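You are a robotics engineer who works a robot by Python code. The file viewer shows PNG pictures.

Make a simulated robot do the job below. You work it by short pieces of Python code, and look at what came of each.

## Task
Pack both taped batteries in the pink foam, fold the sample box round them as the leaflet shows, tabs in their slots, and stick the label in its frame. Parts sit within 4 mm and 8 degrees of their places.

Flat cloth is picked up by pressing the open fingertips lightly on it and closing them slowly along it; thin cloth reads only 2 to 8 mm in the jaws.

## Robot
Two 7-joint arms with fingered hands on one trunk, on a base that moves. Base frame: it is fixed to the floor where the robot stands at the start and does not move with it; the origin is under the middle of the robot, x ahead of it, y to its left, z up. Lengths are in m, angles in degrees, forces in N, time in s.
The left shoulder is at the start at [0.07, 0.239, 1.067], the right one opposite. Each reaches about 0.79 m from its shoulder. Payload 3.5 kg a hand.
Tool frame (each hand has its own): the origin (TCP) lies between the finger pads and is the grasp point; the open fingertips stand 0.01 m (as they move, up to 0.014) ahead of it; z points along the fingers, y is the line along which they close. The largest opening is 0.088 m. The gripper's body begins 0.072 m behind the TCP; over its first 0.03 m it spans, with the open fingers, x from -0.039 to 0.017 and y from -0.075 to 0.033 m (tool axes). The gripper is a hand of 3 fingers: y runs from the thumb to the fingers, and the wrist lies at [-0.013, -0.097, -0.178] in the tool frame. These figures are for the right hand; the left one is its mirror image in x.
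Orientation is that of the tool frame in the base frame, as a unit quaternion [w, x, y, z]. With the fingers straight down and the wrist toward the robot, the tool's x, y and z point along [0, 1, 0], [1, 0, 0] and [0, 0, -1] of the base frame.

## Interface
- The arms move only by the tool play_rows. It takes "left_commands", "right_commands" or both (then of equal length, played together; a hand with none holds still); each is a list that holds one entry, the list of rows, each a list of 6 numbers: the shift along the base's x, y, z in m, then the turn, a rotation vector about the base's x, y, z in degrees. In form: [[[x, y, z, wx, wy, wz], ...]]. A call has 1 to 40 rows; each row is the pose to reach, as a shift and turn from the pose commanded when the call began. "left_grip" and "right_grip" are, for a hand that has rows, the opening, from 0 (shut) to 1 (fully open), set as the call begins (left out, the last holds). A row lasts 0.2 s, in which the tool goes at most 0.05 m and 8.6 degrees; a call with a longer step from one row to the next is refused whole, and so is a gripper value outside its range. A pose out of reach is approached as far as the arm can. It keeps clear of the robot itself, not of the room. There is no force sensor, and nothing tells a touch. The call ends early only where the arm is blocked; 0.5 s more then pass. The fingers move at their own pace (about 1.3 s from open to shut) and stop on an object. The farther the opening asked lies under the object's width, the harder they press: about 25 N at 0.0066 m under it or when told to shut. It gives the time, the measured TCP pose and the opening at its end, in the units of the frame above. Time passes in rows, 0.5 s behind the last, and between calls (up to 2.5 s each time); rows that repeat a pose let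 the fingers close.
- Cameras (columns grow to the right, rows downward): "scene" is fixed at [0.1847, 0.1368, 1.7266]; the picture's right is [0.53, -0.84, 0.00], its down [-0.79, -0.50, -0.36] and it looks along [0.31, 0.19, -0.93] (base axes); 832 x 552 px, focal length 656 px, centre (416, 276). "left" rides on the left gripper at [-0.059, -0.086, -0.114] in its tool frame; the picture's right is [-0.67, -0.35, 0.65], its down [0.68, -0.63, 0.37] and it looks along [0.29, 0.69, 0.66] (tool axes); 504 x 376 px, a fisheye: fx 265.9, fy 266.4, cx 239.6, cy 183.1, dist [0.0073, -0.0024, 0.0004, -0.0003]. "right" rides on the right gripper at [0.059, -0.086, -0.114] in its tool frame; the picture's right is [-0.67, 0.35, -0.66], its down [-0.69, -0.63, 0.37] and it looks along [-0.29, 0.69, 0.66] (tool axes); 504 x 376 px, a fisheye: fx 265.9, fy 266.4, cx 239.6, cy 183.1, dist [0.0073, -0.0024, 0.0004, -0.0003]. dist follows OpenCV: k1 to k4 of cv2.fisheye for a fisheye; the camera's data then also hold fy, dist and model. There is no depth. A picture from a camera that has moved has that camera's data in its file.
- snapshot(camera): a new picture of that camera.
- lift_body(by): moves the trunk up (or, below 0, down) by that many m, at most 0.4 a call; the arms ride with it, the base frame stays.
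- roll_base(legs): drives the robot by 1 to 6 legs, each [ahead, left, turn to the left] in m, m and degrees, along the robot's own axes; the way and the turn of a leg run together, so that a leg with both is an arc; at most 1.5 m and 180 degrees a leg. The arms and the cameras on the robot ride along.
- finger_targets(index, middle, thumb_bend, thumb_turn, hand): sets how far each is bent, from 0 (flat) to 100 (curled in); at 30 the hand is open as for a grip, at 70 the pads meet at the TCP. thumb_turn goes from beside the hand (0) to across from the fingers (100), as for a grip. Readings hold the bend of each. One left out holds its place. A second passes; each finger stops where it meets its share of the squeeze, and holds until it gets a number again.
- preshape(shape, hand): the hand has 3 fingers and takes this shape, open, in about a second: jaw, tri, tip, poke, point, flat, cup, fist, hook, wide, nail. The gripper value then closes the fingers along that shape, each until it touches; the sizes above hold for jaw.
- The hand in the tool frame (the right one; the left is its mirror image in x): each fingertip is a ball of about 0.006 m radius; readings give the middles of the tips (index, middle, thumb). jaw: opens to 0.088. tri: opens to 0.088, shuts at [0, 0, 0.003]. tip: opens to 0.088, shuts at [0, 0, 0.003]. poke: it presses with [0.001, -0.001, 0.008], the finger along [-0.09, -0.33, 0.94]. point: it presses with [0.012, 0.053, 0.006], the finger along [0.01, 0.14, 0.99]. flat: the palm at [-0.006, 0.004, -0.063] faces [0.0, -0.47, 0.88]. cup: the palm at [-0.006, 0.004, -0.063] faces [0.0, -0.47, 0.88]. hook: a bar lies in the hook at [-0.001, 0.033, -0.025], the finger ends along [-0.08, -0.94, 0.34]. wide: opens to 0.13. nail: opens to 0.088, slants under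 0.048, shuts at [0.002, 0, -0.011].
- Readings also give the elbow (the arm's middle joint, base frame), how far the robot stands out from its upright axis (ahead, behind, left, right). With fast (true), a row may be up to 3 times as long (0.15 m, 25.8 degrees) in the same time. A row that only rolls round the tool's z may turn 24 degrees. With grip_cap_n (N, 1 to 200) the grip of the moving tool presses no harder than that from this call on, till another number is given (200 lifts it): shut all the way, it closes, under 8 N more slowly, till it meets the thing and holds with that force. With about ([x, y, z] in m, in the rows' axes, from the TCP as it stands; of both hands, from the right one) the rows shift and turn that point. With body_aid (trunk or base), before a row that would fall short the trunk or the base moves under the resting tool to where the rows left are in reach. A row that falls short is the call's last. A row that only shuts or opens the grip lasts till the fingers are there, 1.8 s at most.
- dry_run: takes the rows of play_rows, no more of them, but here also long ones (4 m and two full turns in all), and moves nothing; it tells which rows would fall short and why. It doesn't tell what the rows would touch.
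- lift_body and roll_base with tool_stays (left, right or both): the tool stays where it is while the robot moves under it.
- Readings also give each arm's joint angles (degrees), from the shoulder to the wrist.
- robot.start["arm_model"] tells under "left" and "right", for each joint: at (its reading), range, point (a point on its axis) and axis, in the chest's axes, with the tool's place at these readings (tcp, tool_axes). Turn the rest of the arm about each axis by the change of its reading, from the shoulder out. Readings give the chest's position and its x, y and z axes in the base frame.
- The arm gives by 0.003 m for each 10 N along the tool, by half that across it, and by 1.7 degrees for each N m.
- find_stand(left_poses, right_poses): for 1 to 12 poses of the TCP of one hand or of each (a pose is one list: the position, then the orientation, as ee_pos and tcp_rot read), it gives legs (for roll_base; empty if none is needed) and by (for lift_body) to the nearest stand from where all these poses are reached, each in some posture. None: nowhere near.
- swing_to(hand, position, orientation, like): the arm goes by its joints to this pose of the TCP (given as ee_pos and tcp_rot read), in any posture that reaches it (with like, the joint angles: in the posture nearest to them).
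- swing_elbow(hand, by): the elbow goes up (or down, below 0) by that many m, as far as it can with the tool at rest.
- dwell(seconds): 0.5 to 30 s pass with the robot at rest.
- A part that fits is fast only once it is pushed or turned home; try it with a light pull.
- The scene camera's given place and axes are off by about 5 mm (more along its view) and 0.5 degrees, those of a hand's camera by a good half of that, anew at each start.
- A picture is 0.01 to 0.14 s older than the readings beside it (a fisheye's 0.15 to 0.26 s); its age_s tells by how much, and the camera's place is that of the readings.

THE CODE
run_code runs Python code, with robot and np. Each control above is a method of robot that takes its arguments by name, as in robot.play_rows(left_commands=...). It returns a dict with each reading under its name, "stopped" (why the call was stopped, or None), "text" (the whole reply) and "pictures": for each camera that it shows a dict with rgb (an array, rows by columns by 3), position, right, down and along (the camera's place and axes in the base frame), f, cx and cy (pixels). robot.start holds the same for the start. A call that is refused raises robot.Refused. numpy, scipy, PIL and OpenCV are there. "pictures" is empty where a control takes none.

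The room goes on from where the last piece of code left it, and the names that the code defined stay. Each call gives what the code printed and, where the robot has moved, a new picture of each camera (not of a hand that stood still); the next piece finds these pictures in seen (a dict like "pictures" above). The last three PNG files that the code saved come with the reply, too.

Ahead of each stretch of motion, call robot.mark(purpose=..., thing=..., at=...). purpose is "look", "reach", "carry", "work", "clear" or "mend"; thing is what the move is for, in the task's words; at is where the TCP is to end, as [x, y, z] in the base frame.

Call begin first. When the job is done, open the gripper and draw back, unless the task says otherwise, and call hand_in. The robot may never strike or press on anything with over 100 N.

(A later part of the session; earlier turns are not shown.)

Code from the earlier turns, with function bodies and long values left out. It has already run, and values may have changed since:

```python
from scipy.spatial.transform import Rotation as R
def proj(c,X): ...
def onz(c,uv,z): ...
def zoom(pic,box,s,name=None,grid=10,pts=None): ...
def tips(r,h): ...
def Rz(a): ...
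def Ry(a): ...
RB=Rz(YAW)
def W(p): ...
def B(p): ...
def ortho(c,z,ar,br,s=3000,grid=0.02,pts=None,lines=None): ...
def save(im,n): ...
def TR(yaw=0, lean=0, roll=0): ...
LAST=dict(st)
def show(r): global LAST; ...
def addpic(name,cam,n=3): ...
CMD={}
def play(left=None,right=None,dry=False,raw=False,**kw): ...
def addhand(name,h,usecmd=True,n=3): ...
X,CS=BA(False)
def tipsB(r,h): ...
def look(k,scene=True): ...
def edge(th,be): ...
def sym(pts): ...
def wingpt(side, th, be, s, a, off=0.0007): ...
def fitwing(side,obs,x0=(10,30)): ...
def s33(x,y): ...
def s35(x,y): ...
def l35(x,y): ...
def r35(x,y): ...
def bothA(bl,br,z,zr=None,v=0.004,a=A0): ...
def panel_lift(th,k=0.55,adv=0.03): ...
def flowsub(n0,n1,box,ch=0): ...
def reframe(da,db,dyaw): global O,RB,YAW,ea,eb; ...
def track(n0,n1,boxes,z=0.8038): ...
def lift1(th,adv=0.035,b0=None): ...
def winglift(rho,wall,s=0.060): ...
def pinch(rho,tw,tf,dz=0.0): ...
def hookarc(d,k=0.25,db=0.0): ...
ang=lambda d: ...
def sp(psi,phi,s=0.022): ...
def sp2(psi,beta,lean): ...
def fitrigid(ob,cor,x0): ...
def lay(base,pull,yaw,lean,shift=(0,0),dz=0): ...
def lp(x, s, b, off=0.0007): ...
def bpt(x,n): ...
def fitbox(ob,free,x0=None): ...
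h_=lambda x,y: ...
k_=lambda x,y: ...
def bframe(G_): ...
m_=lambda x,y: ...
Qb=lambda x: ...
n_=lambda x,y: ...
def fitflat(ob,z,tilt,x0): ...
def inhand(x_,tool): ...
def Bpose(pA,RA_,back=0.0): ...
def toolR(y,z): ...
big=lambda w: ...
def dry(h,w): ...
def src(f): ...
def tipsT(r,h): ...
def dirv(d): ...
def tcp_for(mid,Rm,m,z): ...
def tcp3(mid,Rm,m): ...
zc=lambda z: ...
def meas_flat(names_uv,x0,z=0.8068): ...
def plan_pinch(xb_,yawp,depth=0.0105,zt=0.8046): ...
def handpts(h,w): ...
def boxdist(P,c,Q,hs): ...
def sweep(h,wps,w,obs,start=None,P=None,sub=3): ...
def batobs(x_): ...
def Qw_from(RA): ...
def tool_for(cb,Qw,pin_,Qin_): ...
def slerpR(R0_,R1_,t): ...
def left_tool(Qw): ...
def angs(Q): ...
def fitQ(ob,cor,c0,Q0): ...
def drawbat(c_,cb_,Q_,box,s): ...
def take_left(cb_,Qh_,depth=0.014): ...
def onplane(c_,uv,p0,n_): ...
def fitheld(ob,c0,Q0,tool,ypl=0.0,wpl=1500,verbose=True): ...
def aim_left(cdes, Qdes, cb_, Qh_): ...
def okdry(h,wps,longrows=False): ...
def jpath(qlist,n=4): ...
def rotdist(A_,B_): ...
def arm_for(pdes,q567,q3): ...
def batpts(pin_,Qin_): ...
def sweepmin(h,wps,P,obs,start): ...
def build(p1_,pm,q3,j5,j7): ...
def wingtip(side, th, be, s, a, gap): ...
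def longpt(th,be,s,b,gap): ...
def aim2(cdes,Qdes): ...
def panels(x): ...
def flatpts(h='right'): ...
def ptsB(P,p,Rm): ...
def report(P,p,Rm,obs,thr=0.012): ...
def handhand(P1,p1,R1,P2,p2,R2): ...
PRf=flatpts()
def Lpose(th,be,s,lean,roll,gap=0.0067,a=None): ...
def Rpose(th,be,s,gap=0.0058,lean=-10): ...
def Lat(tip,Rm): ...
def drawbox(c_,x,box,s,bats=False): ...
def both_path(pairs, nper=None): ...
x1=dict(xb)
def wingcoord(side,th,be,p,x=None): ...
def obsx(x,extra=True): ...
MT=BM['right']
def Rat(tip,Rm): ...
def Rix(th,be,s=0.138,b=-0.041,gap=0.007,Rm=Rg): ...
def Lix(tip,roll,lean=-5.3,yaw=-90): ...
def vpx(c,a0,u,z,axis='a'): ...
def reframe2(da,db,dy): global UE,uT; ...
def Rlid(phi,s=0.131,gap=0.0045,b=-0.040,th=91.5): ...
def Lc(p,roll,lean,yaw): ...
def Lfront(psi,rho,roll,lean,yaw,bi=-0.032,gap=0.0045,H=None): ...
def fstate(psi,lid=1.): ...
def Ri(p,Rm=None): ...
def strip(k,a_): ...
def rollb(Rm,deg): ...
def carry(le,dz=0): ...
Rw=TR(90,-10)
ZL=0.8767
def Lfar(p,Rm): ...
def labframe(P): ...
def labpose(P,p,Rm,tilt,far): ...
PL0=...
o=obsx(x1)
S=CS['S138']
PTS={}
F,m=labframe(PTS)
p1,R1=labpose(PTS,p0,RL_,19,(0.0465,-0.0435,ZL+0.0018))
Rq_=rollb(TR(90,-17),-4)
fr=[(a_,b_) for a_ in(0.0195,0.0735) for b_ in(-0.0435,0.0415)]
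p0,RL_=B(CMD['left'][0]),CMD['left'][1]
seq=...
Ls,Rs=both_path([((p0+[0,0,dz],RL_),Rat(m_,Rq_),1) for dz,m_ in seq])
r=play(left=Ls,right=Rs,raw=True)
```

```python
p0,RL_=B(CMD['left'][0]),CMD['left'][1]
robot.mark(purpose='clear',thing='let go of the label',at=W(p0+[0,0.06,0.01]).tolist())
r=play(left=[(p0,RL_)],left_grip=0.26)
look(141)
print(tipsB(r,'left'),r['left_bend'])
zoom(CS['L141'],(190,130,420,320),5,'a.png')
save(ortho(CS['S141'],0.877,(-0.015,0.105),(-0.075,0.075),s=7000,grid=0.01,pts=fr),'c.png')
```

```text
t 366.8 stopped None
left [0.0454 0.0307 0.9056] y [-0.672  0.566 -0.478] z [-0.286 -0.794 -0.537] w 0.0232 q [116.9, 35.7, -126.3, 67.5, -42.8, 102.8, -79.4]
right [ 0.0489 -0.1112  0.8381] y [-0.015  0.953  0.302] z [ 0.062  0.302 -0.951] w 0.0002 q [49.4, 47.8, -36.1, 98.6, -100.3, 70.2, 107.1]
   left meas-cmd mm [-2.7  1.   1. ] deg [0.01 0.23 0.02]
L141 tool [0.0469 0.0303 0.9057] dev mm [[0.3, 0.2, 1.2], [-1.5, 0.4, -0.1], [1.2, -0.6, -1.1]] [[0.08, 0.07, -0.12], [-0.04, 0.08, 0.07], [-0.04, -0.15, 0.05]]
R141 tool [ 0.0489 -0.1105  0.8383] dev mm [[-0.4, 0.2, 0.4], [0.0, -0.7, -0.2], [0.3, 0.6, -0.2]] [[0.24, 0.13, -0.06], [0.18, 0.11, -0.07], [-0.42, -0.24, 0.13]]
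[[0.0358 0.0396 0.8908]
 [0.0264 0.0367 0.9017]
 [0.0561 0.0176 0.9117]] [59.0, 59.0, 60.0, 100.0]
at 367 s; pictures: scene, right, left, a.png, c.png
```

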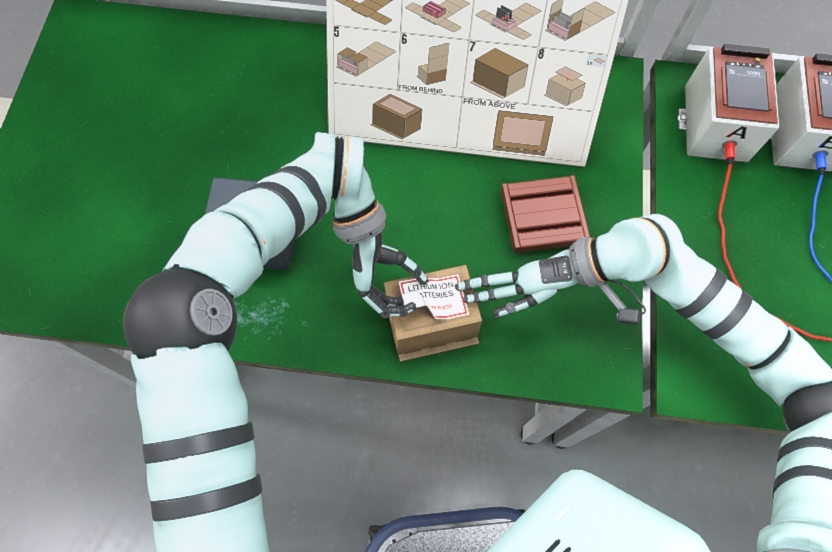

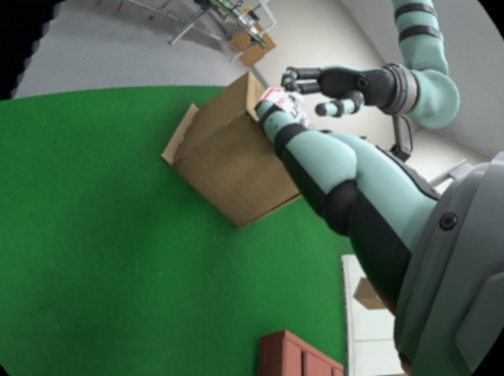

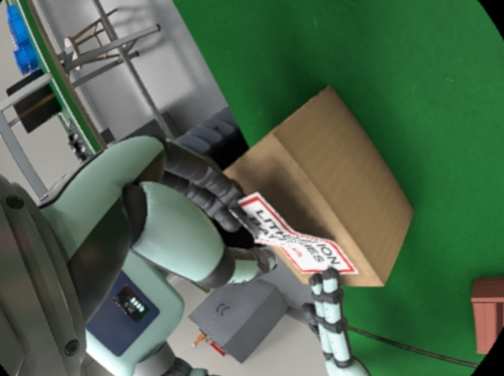

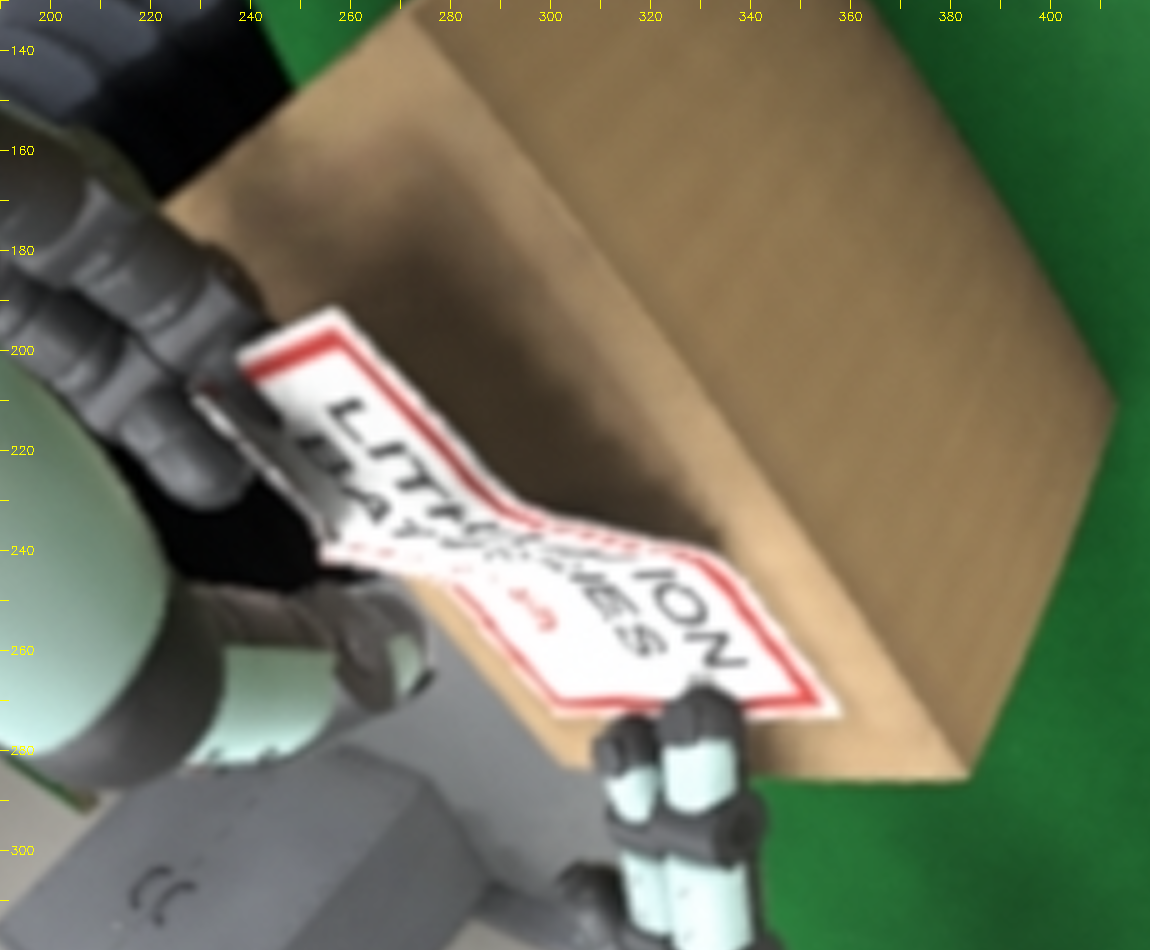

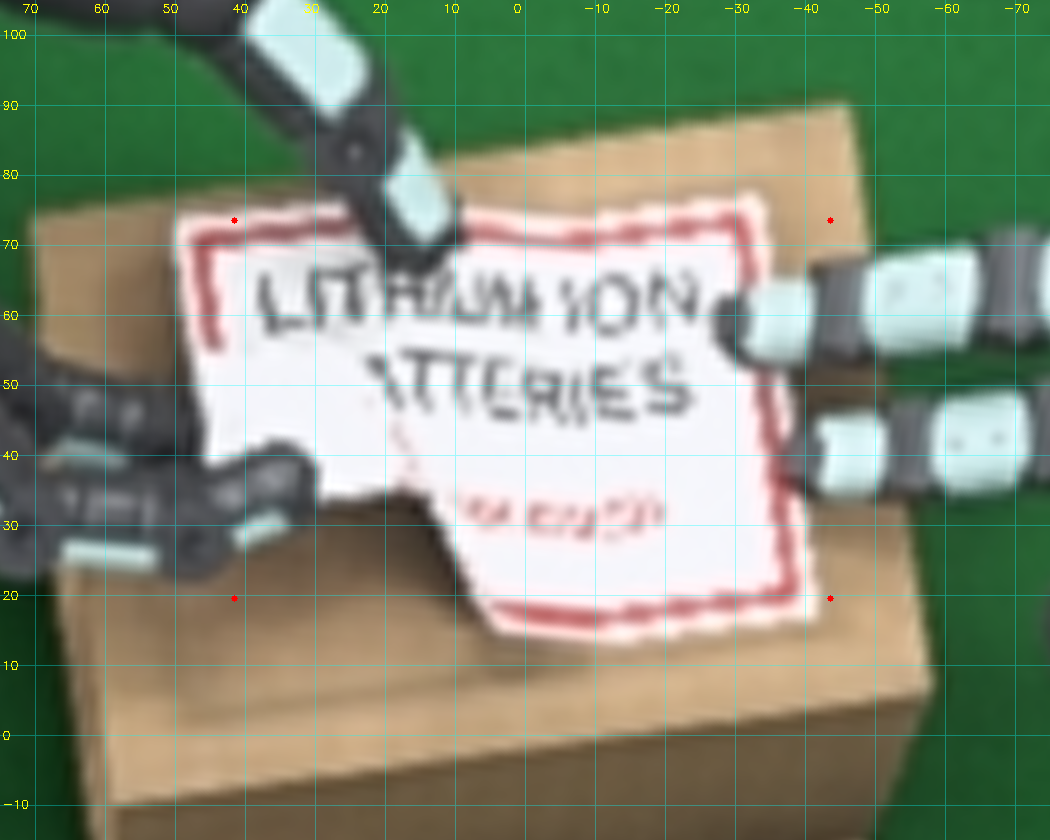

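```python
addpic('S141b','scene',8);addhand('L141b','left',n=6);addhand('R141b','right',n=6)
T=tips(LAST,'left')
zoom(CS['L141b'],(195,170,315,280),9,'a.png',pts=proj(CS['L141b'],T))
zoom(CS['R141b'],(240,55,340,135),11,'b.png',pts=proj(CS['R141b'],T))
zoom(CS['S141b'],(380,260,480,335),12,'c.png',pts=proj(CS['S141b'],T))
```

```text
L141b tool [0.0469 0.0303 0.9057] dev mm [[0.3, 0.2, 1.2], [-1.5, 0.4, -0.1], [1.2, -0.6, -1.1]] [[0.08, 0.07, -0.12], [-0.04, 0.08, 0.07], [-0.04, -0.15, 0.05]]
R141b tool [ 0.0489 -0.1105  0.8383] dev mm [[-0.4, 0.2, 0.4], [0.0, -0.7, -0.2], [0.3, 0.6, -0.2]] [[0.24, 0.13, -0.06], [0.18, 0.11, -0.07], [-0.42, -0.24, 0.13]]
at 367 s; pictures: a.png, b.png, c.png
```

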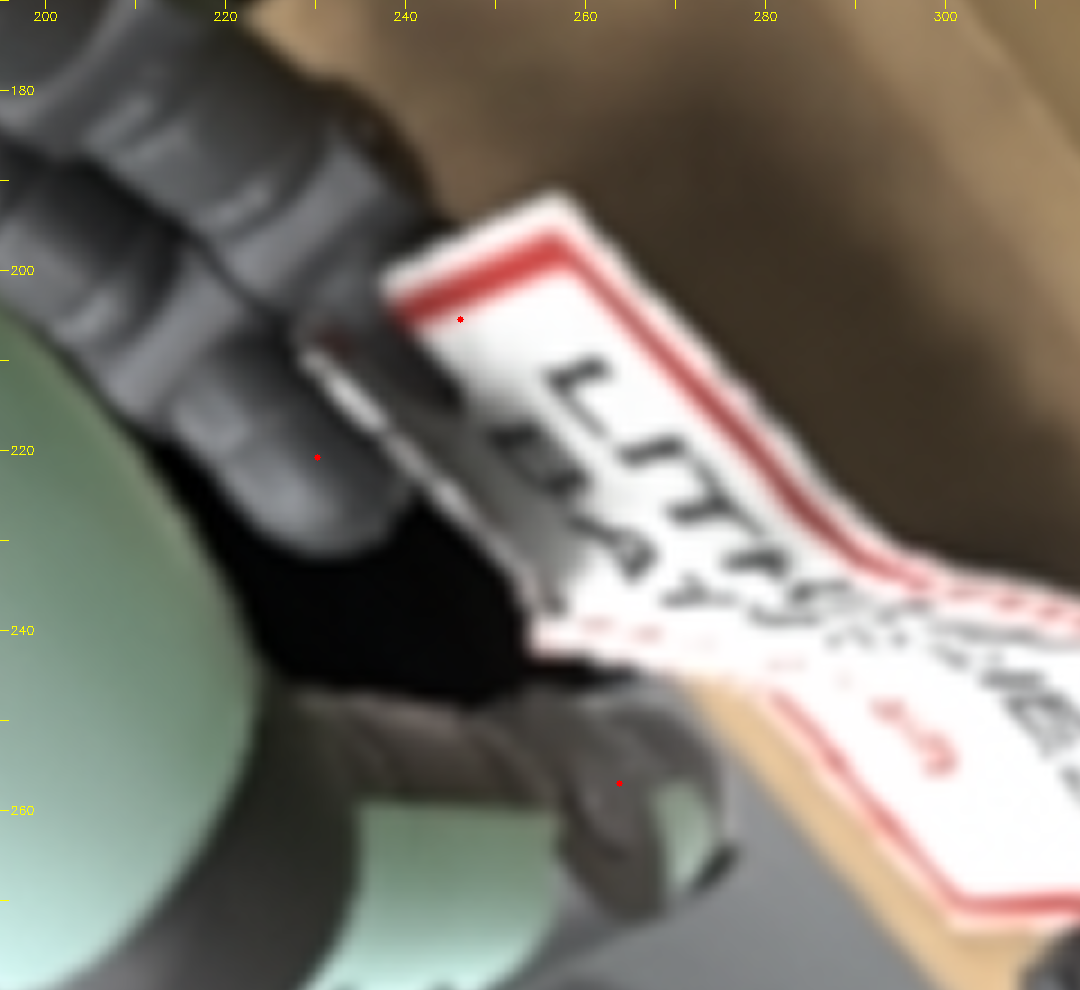

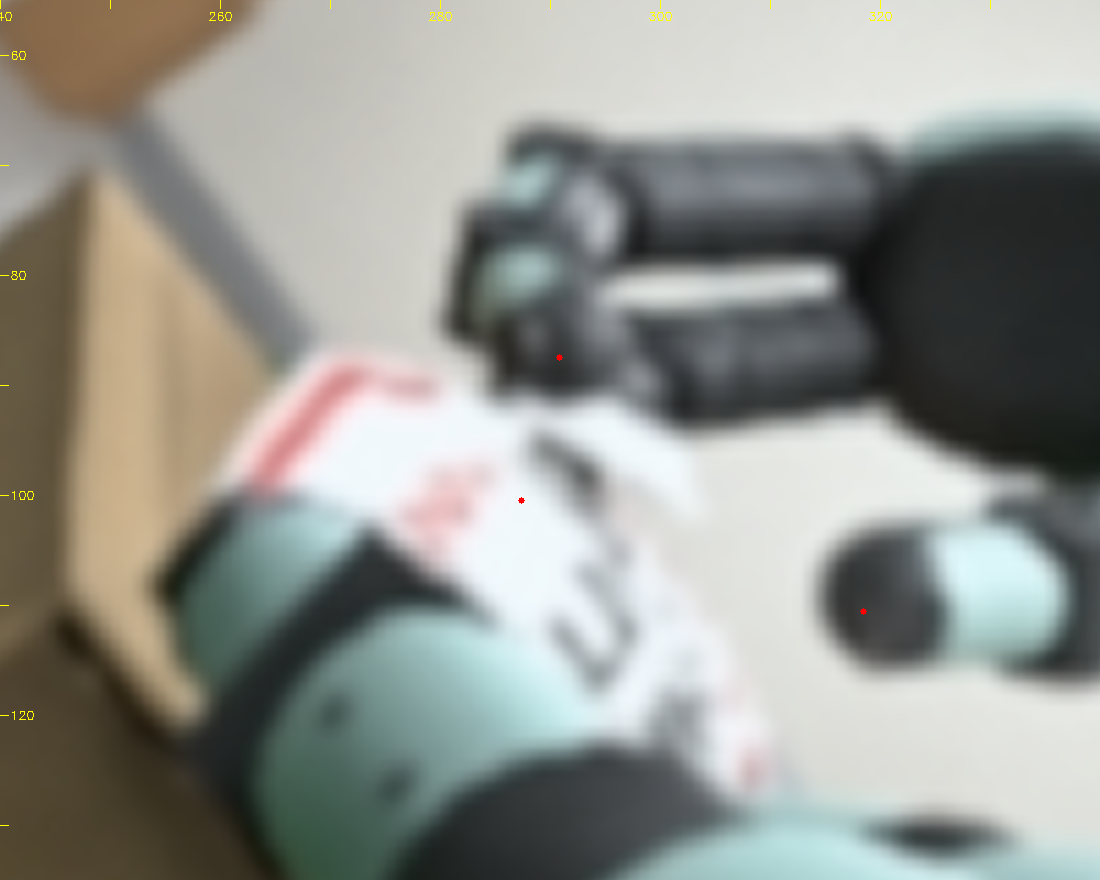

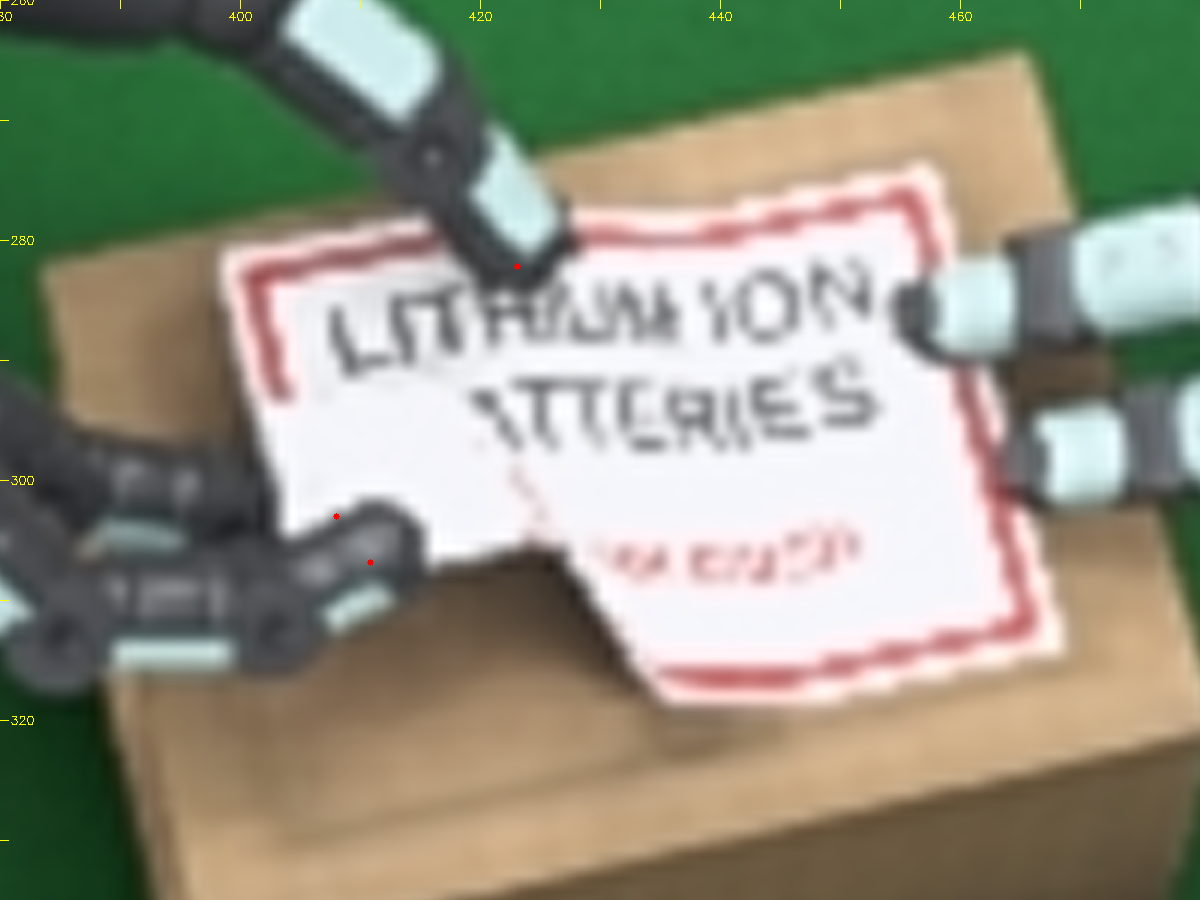

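```python
pR,RR_=B(CMD['right'][0]),CMD['right'][1]
robot.mark(purpose='mend',thing="free the label's bent corner from the fingers",at=CMD['left'][0].tolist())
r=play(right=[(pR+[0,0,-0.0012],RR_)])
r=robot.finger_targets(middle=45,hand='left');show(r)
look(142)
print(tipsB(r,'left'),r['left_bend'])
T=tips(LAST,'left')
zoom(CS['L142'],(190,130,400,320),5,'a.png',pts=proj(CS['L142'],T))
zoom(CS['R142'],(240,55,340,135),9,'b.png',pts=proj(CS['R142'],T))
zoom(CS['S142'],(375,255,490,345),9,'c.png',pts=proj(CS['S142'],T))
```

```text
t 367.6 stopped None
left [0.0455 0.0306 0.9059] y [-0.669  0.568 -0.479] z [-0.286 -0.792 -0.539] w 0.0232 q [116.9, 35.7, -126.3, 67.5, -42.8, 102.8, -79.4]
right [ 0.0494 -0.1117  0.8364] y [-0.015  0.953  0.302] z [ 0.062  0.302 -0.951] w 0.0804 q [49.3, 47.8, -36.0, 98.6, -100.3, 70.1, 106.9]
   right meas-cmd mm [ 0.2 -1.8 -0.5] deg [ 0.6   0.35 -0.2 ]
t 368.9 stopped None
left [0.046  0.0301 0.9066] y [-0.67   0.565 -0.481] z [-0.283 -0.794 -0.539] w 0.0205 q [116.9, 35.7, -126.2, 67.6, -42.7, 102.5, -79.3]
right [ 0.0496 -0.1118  0.8362] y [-0.016  0.953  0.304] z [ 0.062  0.304 -0.951] w 0.0804 q [49.3, 47.8, -36.0, 98.6, -100.3, 70.0, 106.9]
L142 tool [0.047  0.0302 0.9058] dev mm [[0.0, 0.7, 0.4], [-1.1, -0.1, 0.8], [1.0, -0.5, -1.2]] [[0.03, 0.09, -0.09], [0.0, -0.05, 0.08], [-0.03, -0.04, 0.01]]
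R142 tool [ 0.0493 -0.1111  0.837 ] dev mm [[-0.3, -0.6, 0.8], [0.4, -0.6, -0.8], [-0.0, 1.2, -0.1]] [[0.24, 0.12, -0.11], [0.24, 0.09, -0.02], [-0.48, -0.21, 0.14]]
[[0.0363 0.038  0.894 ]
 [0.0156 0.0445 0.8934]
 [0.0566 0.017  0.9127]] [61.0, 43.0, 60.0, 100.0]
at 369 s; pictures: scene, right, a.png, b.png, c.png
```

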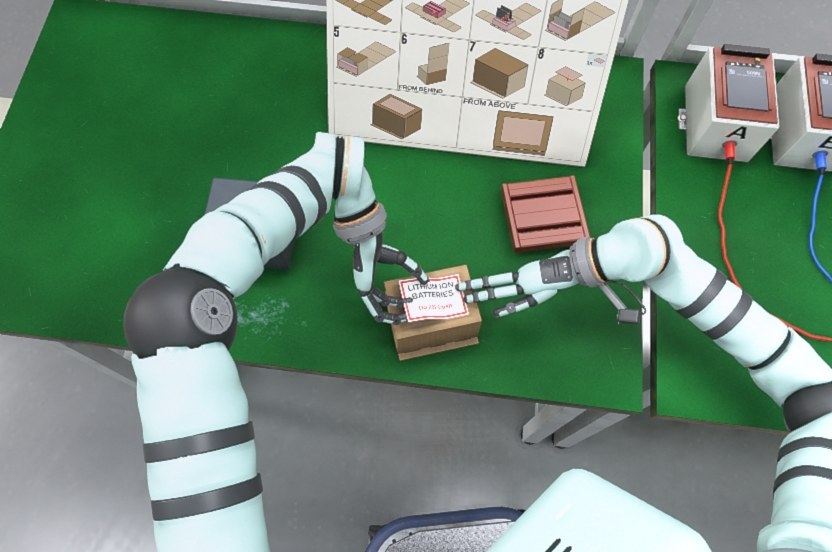

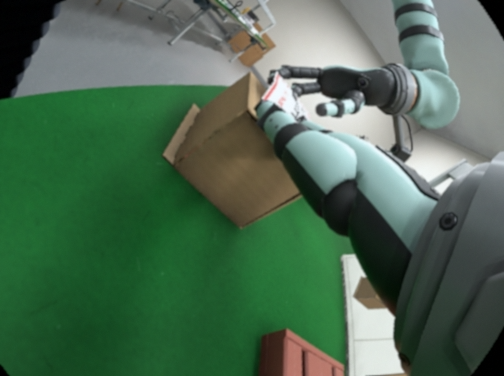

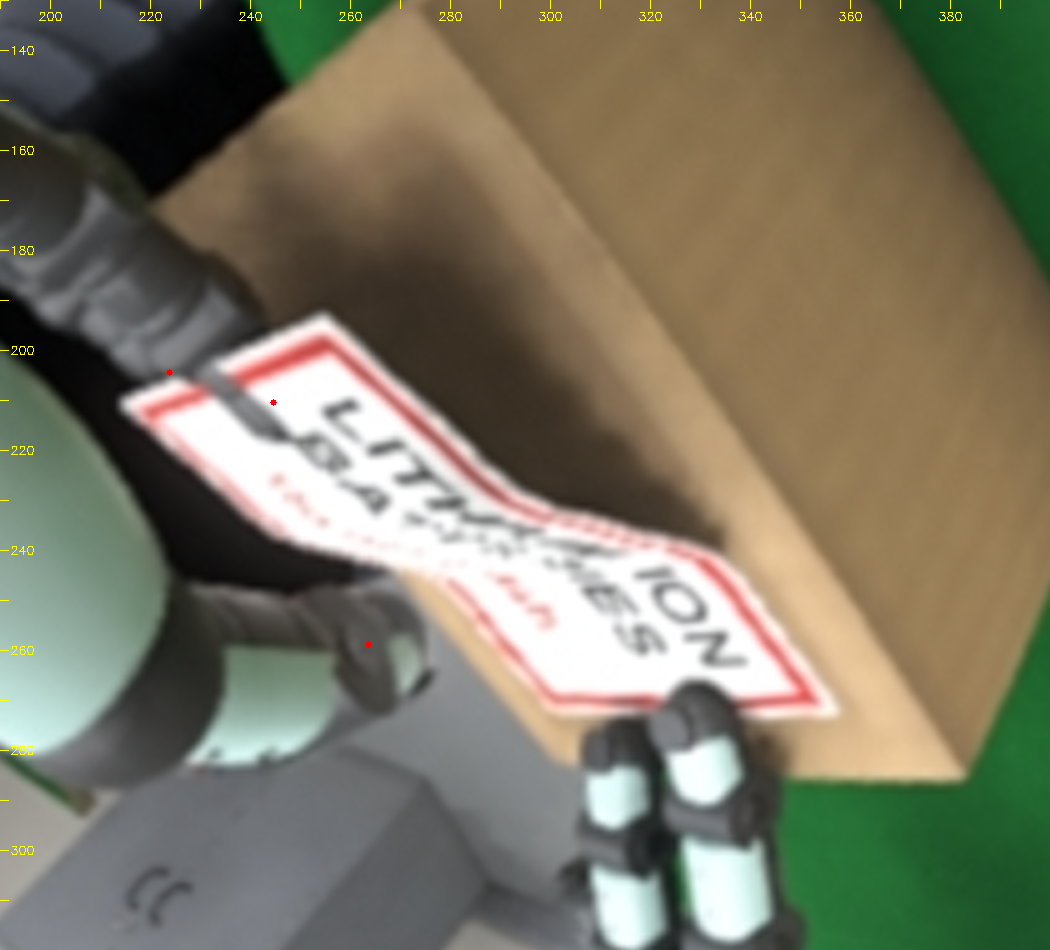

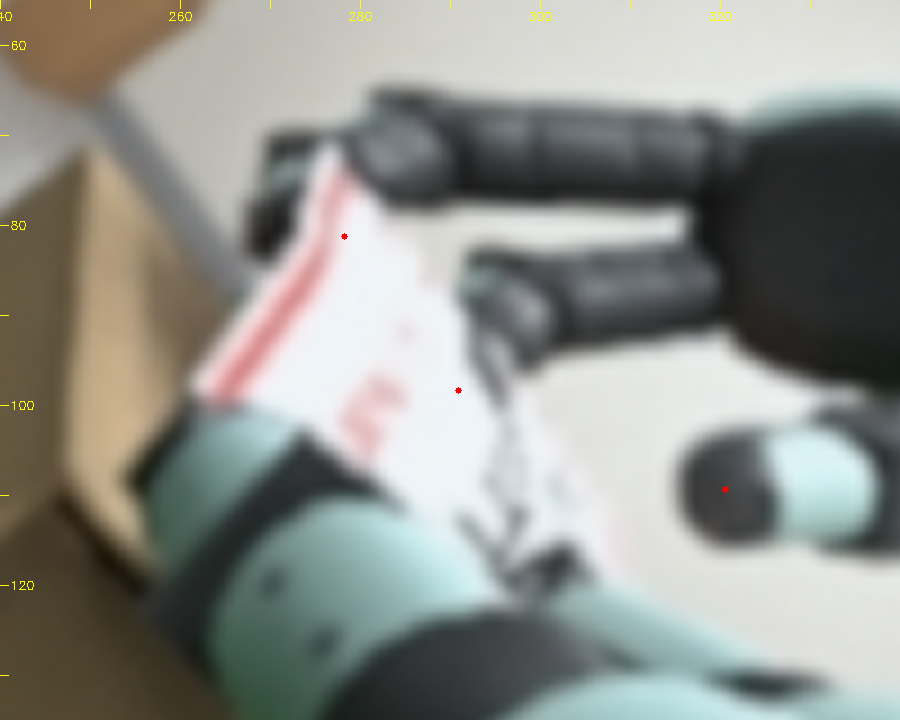

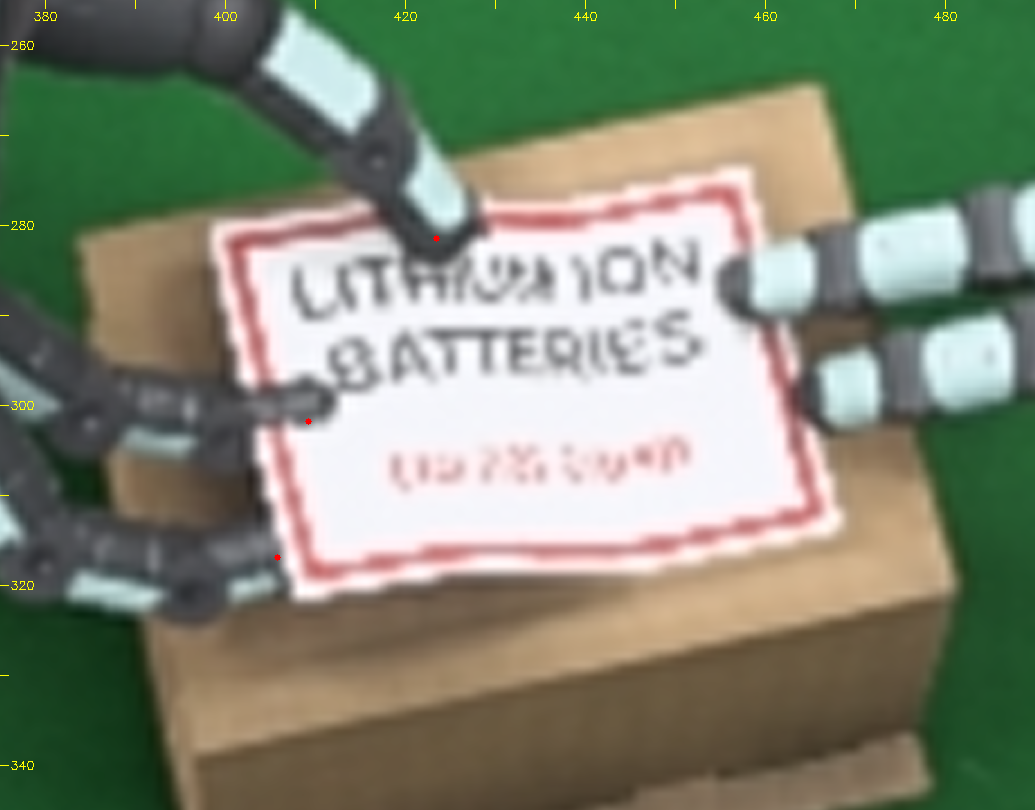

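```python
p0,RL_=B(CMD['left'][0]),CMD['left'][1];db=Rz(8)[:,1]
robot.mark(purpose='clear',thing='draw the fingers out from under the label',at=W(p0+db*0.06+[0,0,0.01]).tolist())
r=play(left=[(p0+db*d_+[0,0,z_],RL_) for d_,z_ in((0.003,-0.002),(0.007,-0.0035),(0.011,-0.004),(0.014,-0.004),(0.015,-0.004))])
look(143)
print(tipsB(r,'left'),r['left_bend'])
T=tips(LAST,'left')
zoom(CS['L143'],(190,130,400,320),5,'a.png',pts=proj(CS['L143'],T))
zoom(CS['S143'],(365,250,490,350),9,'c.png',pts=proj(CS['S143'],T))
```

```text
t 370.3 stopped None
left [0.0465 0.0457 0.9012] y [-0.67   0.565 -0.481] z [-0.283 -0.794 -0.539] w 0.0191 q [116.0, 38.5, -125.0, 69.3, -45.2, 102.4, -79.2]
right [ 0.0496 -0.1116  0.8361] y [-0.015  0.953  0.302] z [ 0.062  0.302 -0.951] w 0.0 q [49.5, 48.0, -36.0, 99.0, -100.4, 70.2, 107.4]
   left meas-cmd mm [0.5 1.2 0.6] deg [ 0.03 -0.01  0.06]
L143 tool [0.0463 0.0455 0.9012] dev mm [[0.1, 0.8, 0.6], [0.2, 0.2, -0.0], [-0.3, -1.0, -0.6]] [[-0.02, 0.02, -0.14], [0.02, -0.02, 0.1], [-0.01, -0.0, 0.04]]
R143 tool [ 0.0495 -0.1107  0.837 ] dev mm [[0.2, -0.0, 1.0], [0.1, -0.8, -0.9], [-0.3, 0.8, -0.1]] [[0.22, 0.13, -0.05], [0.19, 0.11, -0.07], [-0.41, -0.24, 0.12]]
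[[0.0376 0.0529 0.889 ]
 [0.0169 0.0589 0.8892]
 [0.0571 0.0326 0.9073]] [62.0, 45.0, 60.0, 100.0]
at 370 s; pictures: scene, right, left, a.png, c.png
```

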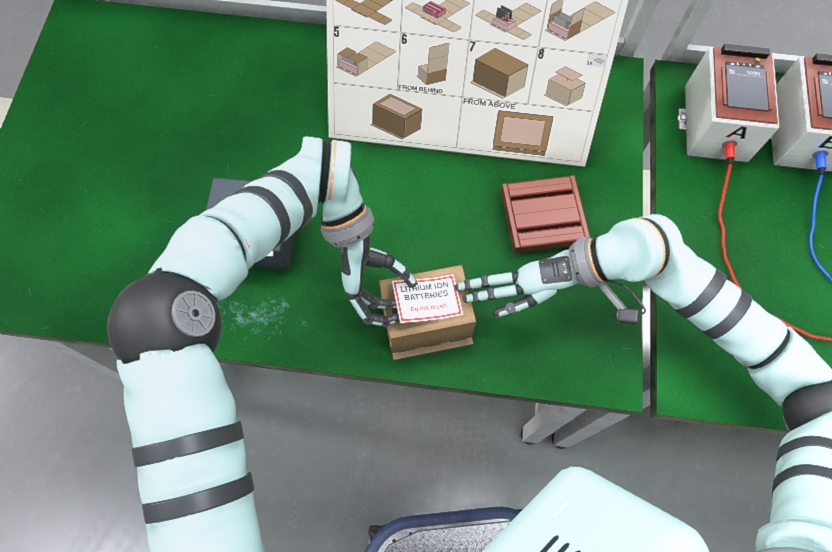

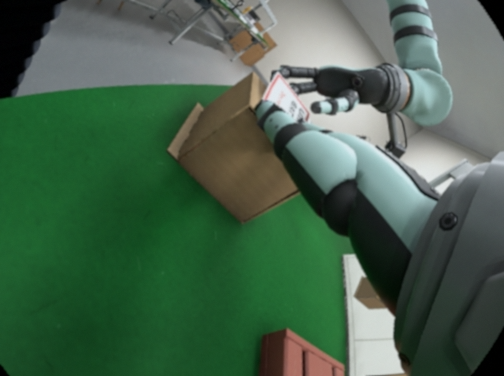

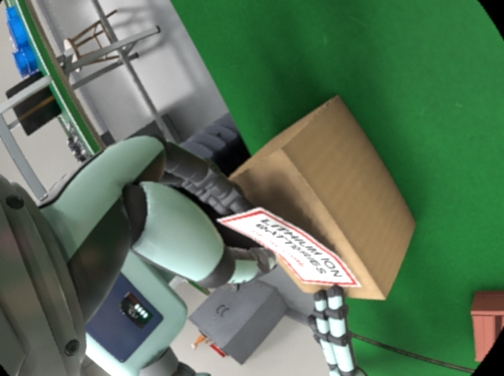

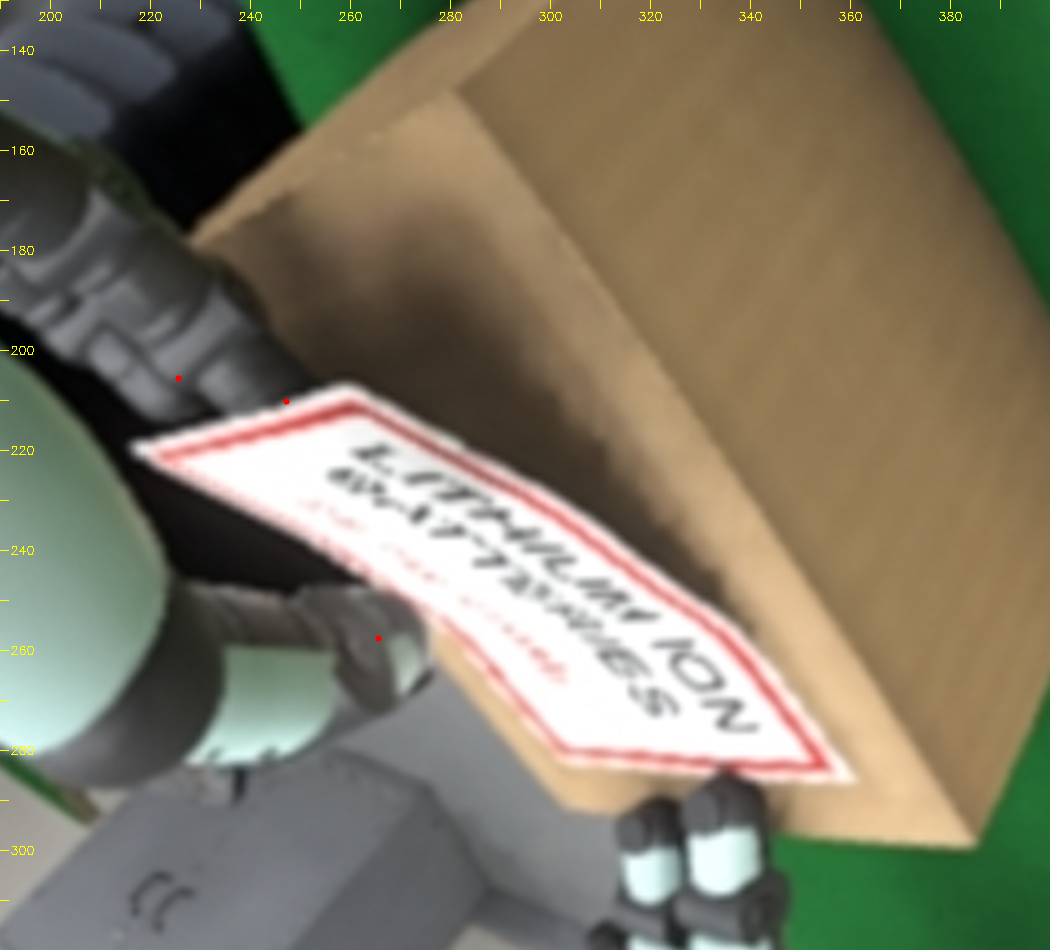

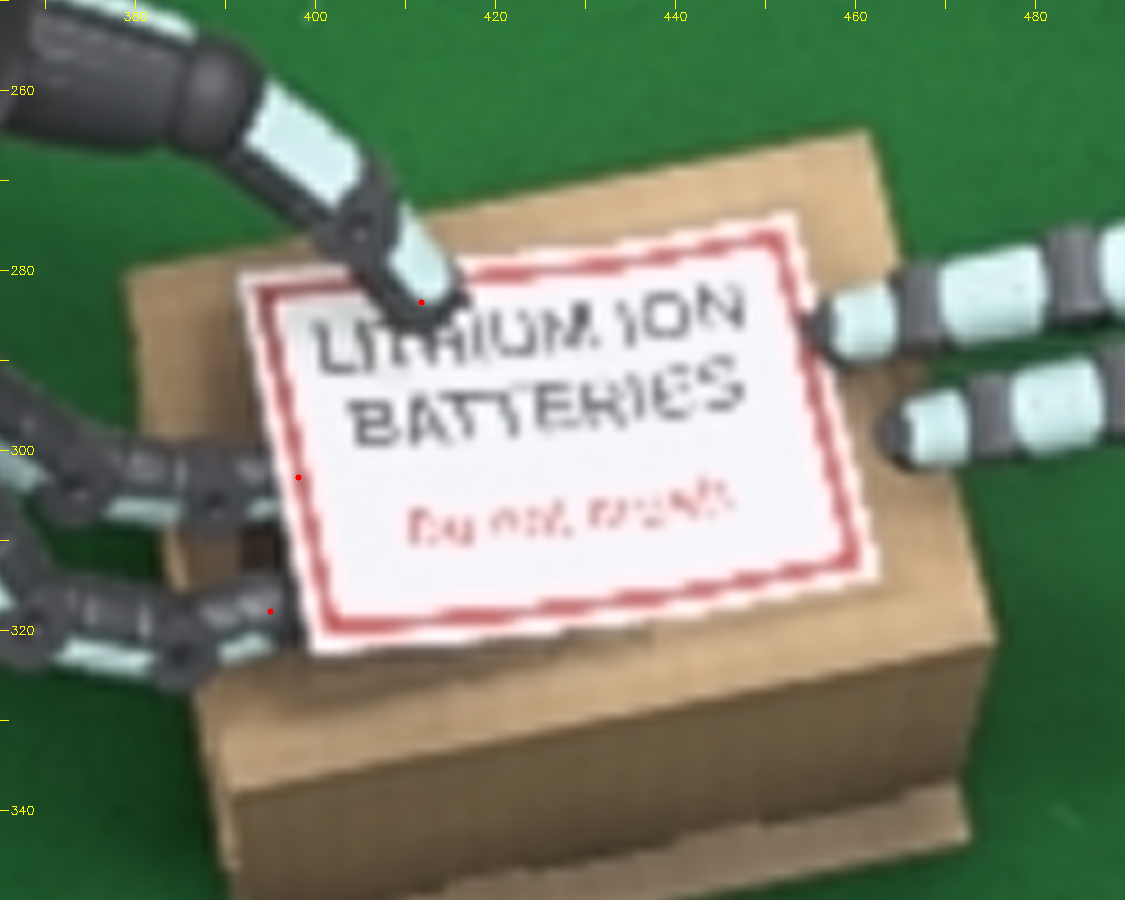

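```python
S=CS['S143']
Cn=np.array([B(onz(S,uv,ZL)) for uv in((461.3,264.3),(475.6,321),(391,337.7),(378.8,280.3))]);print(Cn.round(4))
ctr=Cn.mean(0);e=(Cn[3]-Cn[0])+(Cn[2]-Cn[1]);yaw=np.degrees(np.arctan2(-e[0],e[1]));print(ctr,yaw)
t=ctr-Rz(yaw)@np.array([0.046,-0.001,0]);reframe2(t[0],t[1],yaw)
print(t,tipsB(LAST,'left'),tipsB(LAST,'right'))
save(ortho(S,0.877,(-0.015,0.105),(-0.075,0.075),s=7000,grid=0.01,pts=fr),'c.png')
```

```text
[[ 0.0909 -0.0403  0.8767]
 [ 0.0065 -0.0499  0.8767]
 [-0.0064  0.0666  0.8767]
 [ 0.0775  0.0769  0.8767]]
[0.0421 0.0133 0.8767] 6.419438207985368
[-0.0037  0.0092  0.8767] [[0.046  0.0388 0.889 ]
 [0.0261 0.0471 0.8892]
 [0.0631 0.0165 0.9073]] [[ 0.0362 -0.0536  0.8801]
 [ 0.0544 -0.0483  0.8792]
 [ 0.0061 -0.089   0.8865]]
at 370 s; pictures: c.png
```

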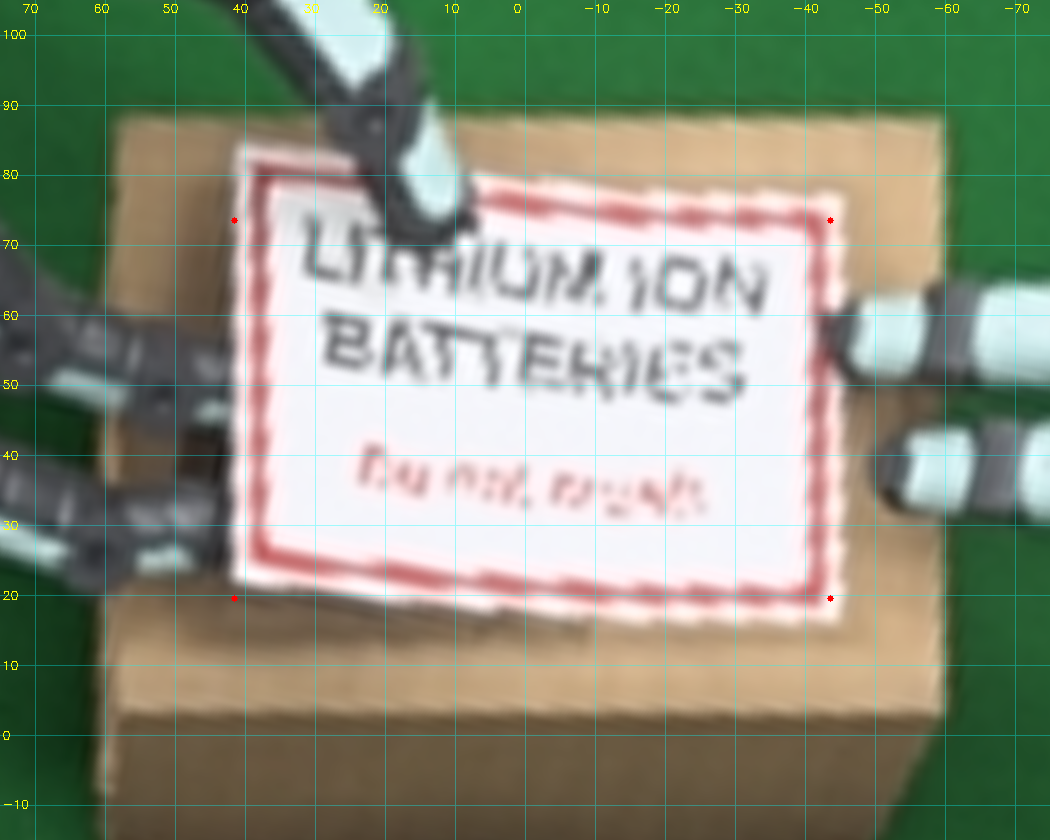

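```python
p0,RL_=B(CMD['left'][0]),CMD['left'][1];RR_=CMD['right'][1];m0=B(CMD['right'][0]+RR_@MT);print(m0)
seq=[((0,0,0),m0+[0,0.001,0.006]),((0,0,0),(0.0555,-0.030,0.8865)),((0,0,0),(0.056,-0.023,0.883)),((0,0,0),(0.056,-0.023,0.8788)),((0,0.003,-0.0005),(0.056,-0.023,0.8783)),((0,0.008,-0.001),(0.056,-0.023,0.8783)),((0,0.013,-0.001),(0.056,-0.023,0.8783)),((0,0.018,-0.0005),(0.056,-0.023,0.8783)),((0,0.021,0),(0.056,-0.023,0.8783))]
Ls,Rs=both_path([((p0+d_,RL_),Rat(m_,RR_),1) for d_,m_ in seq])
print(report(PRf,B(Rs[-1][0]),Rs[-1][1],obsx(x1),0.012))
robot.mark(purpose='clear',thing='draw the fingers out from under the label',at=Ls[-1][0].tolist())
r=play(left=Ls,right=Rs,raw=True)
look(144)
print(tipsB(r,'left'),tipsB(r,'right'))
zoom(CS['L144'],(190,130,400,320),5,'a.png')
save(ortho(CS['S144'],0.877,(-0.015,0.105),(-0.075,0.085),s=7000,grid=0.01,pts=fr),'c.png')
```

```text
[ 0.054  -0.0455  0.8788]
 wallR 4.1@[41, 43, -37] flapR -2.7@[-9, 88, -16] lid -6.0@[-9, 88, -16] front 2.1@[41, 43, -37]
t 372.7 stopped None
left [0.0537 0.05   0.9011] y [-0.603  0.637 -0.481] z [-0.37  -0.757 -0.539] w 0.0191 q [116.1, 41.2, -125.6, 71.2, -46.5, 102.6, -80.4]
right [ 0.0418 -0.1035  0.837 ] y [0.091 0.949 0.302] z [ 0.095  0.293 -0.951] w 0.0807 q [51.3, 45.4, -37.7, 98.8, -102.8, 68.9, 110.7]
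   left meas-cmd mm [ 0.3 -0.6  0.5] deg [ 0.03 -0.02  0.06]
   right meas-cmd mm [ 0.4 -1.7  0.6] deg [ 0.63  0.28 -0.2 ]
L144 tool [0.0537 0.05   0.9009] dev mm [[0.3, -0.7, 0.2], [-0.0, 0.0, 0.2], [-0.3, 0.6, -0.3]] [[-0.04, 0.01, -0.1], [0.03, -0.01, 0.08], [0.0, 0.0, 0.02]]
R144 tool [ 0.0416 -0.1025  0.8368] dev mm [[0.1, 0.2, 0.2], [0.2, -1.0, 0.2], [-0.3, 0.8, -0.4]] [[0.18, 0.06, -0.05], [0.23, 0.11, -0.07], [-0.4, -0.17, 0.12]]
[[0.0456 0.0582 0.8889]
 [0.0258 0.0664 0.8891]
 [0.0628 0.0358 0.9072]] [[ 0.0376 -0.0308  0.8803]
 [ 0.0574 -0.0241  0.8808]
 [ 0.0084 -0.0666  0.8874]]
at 373 s; pictures: scene, right, left, a.png, c.png
```

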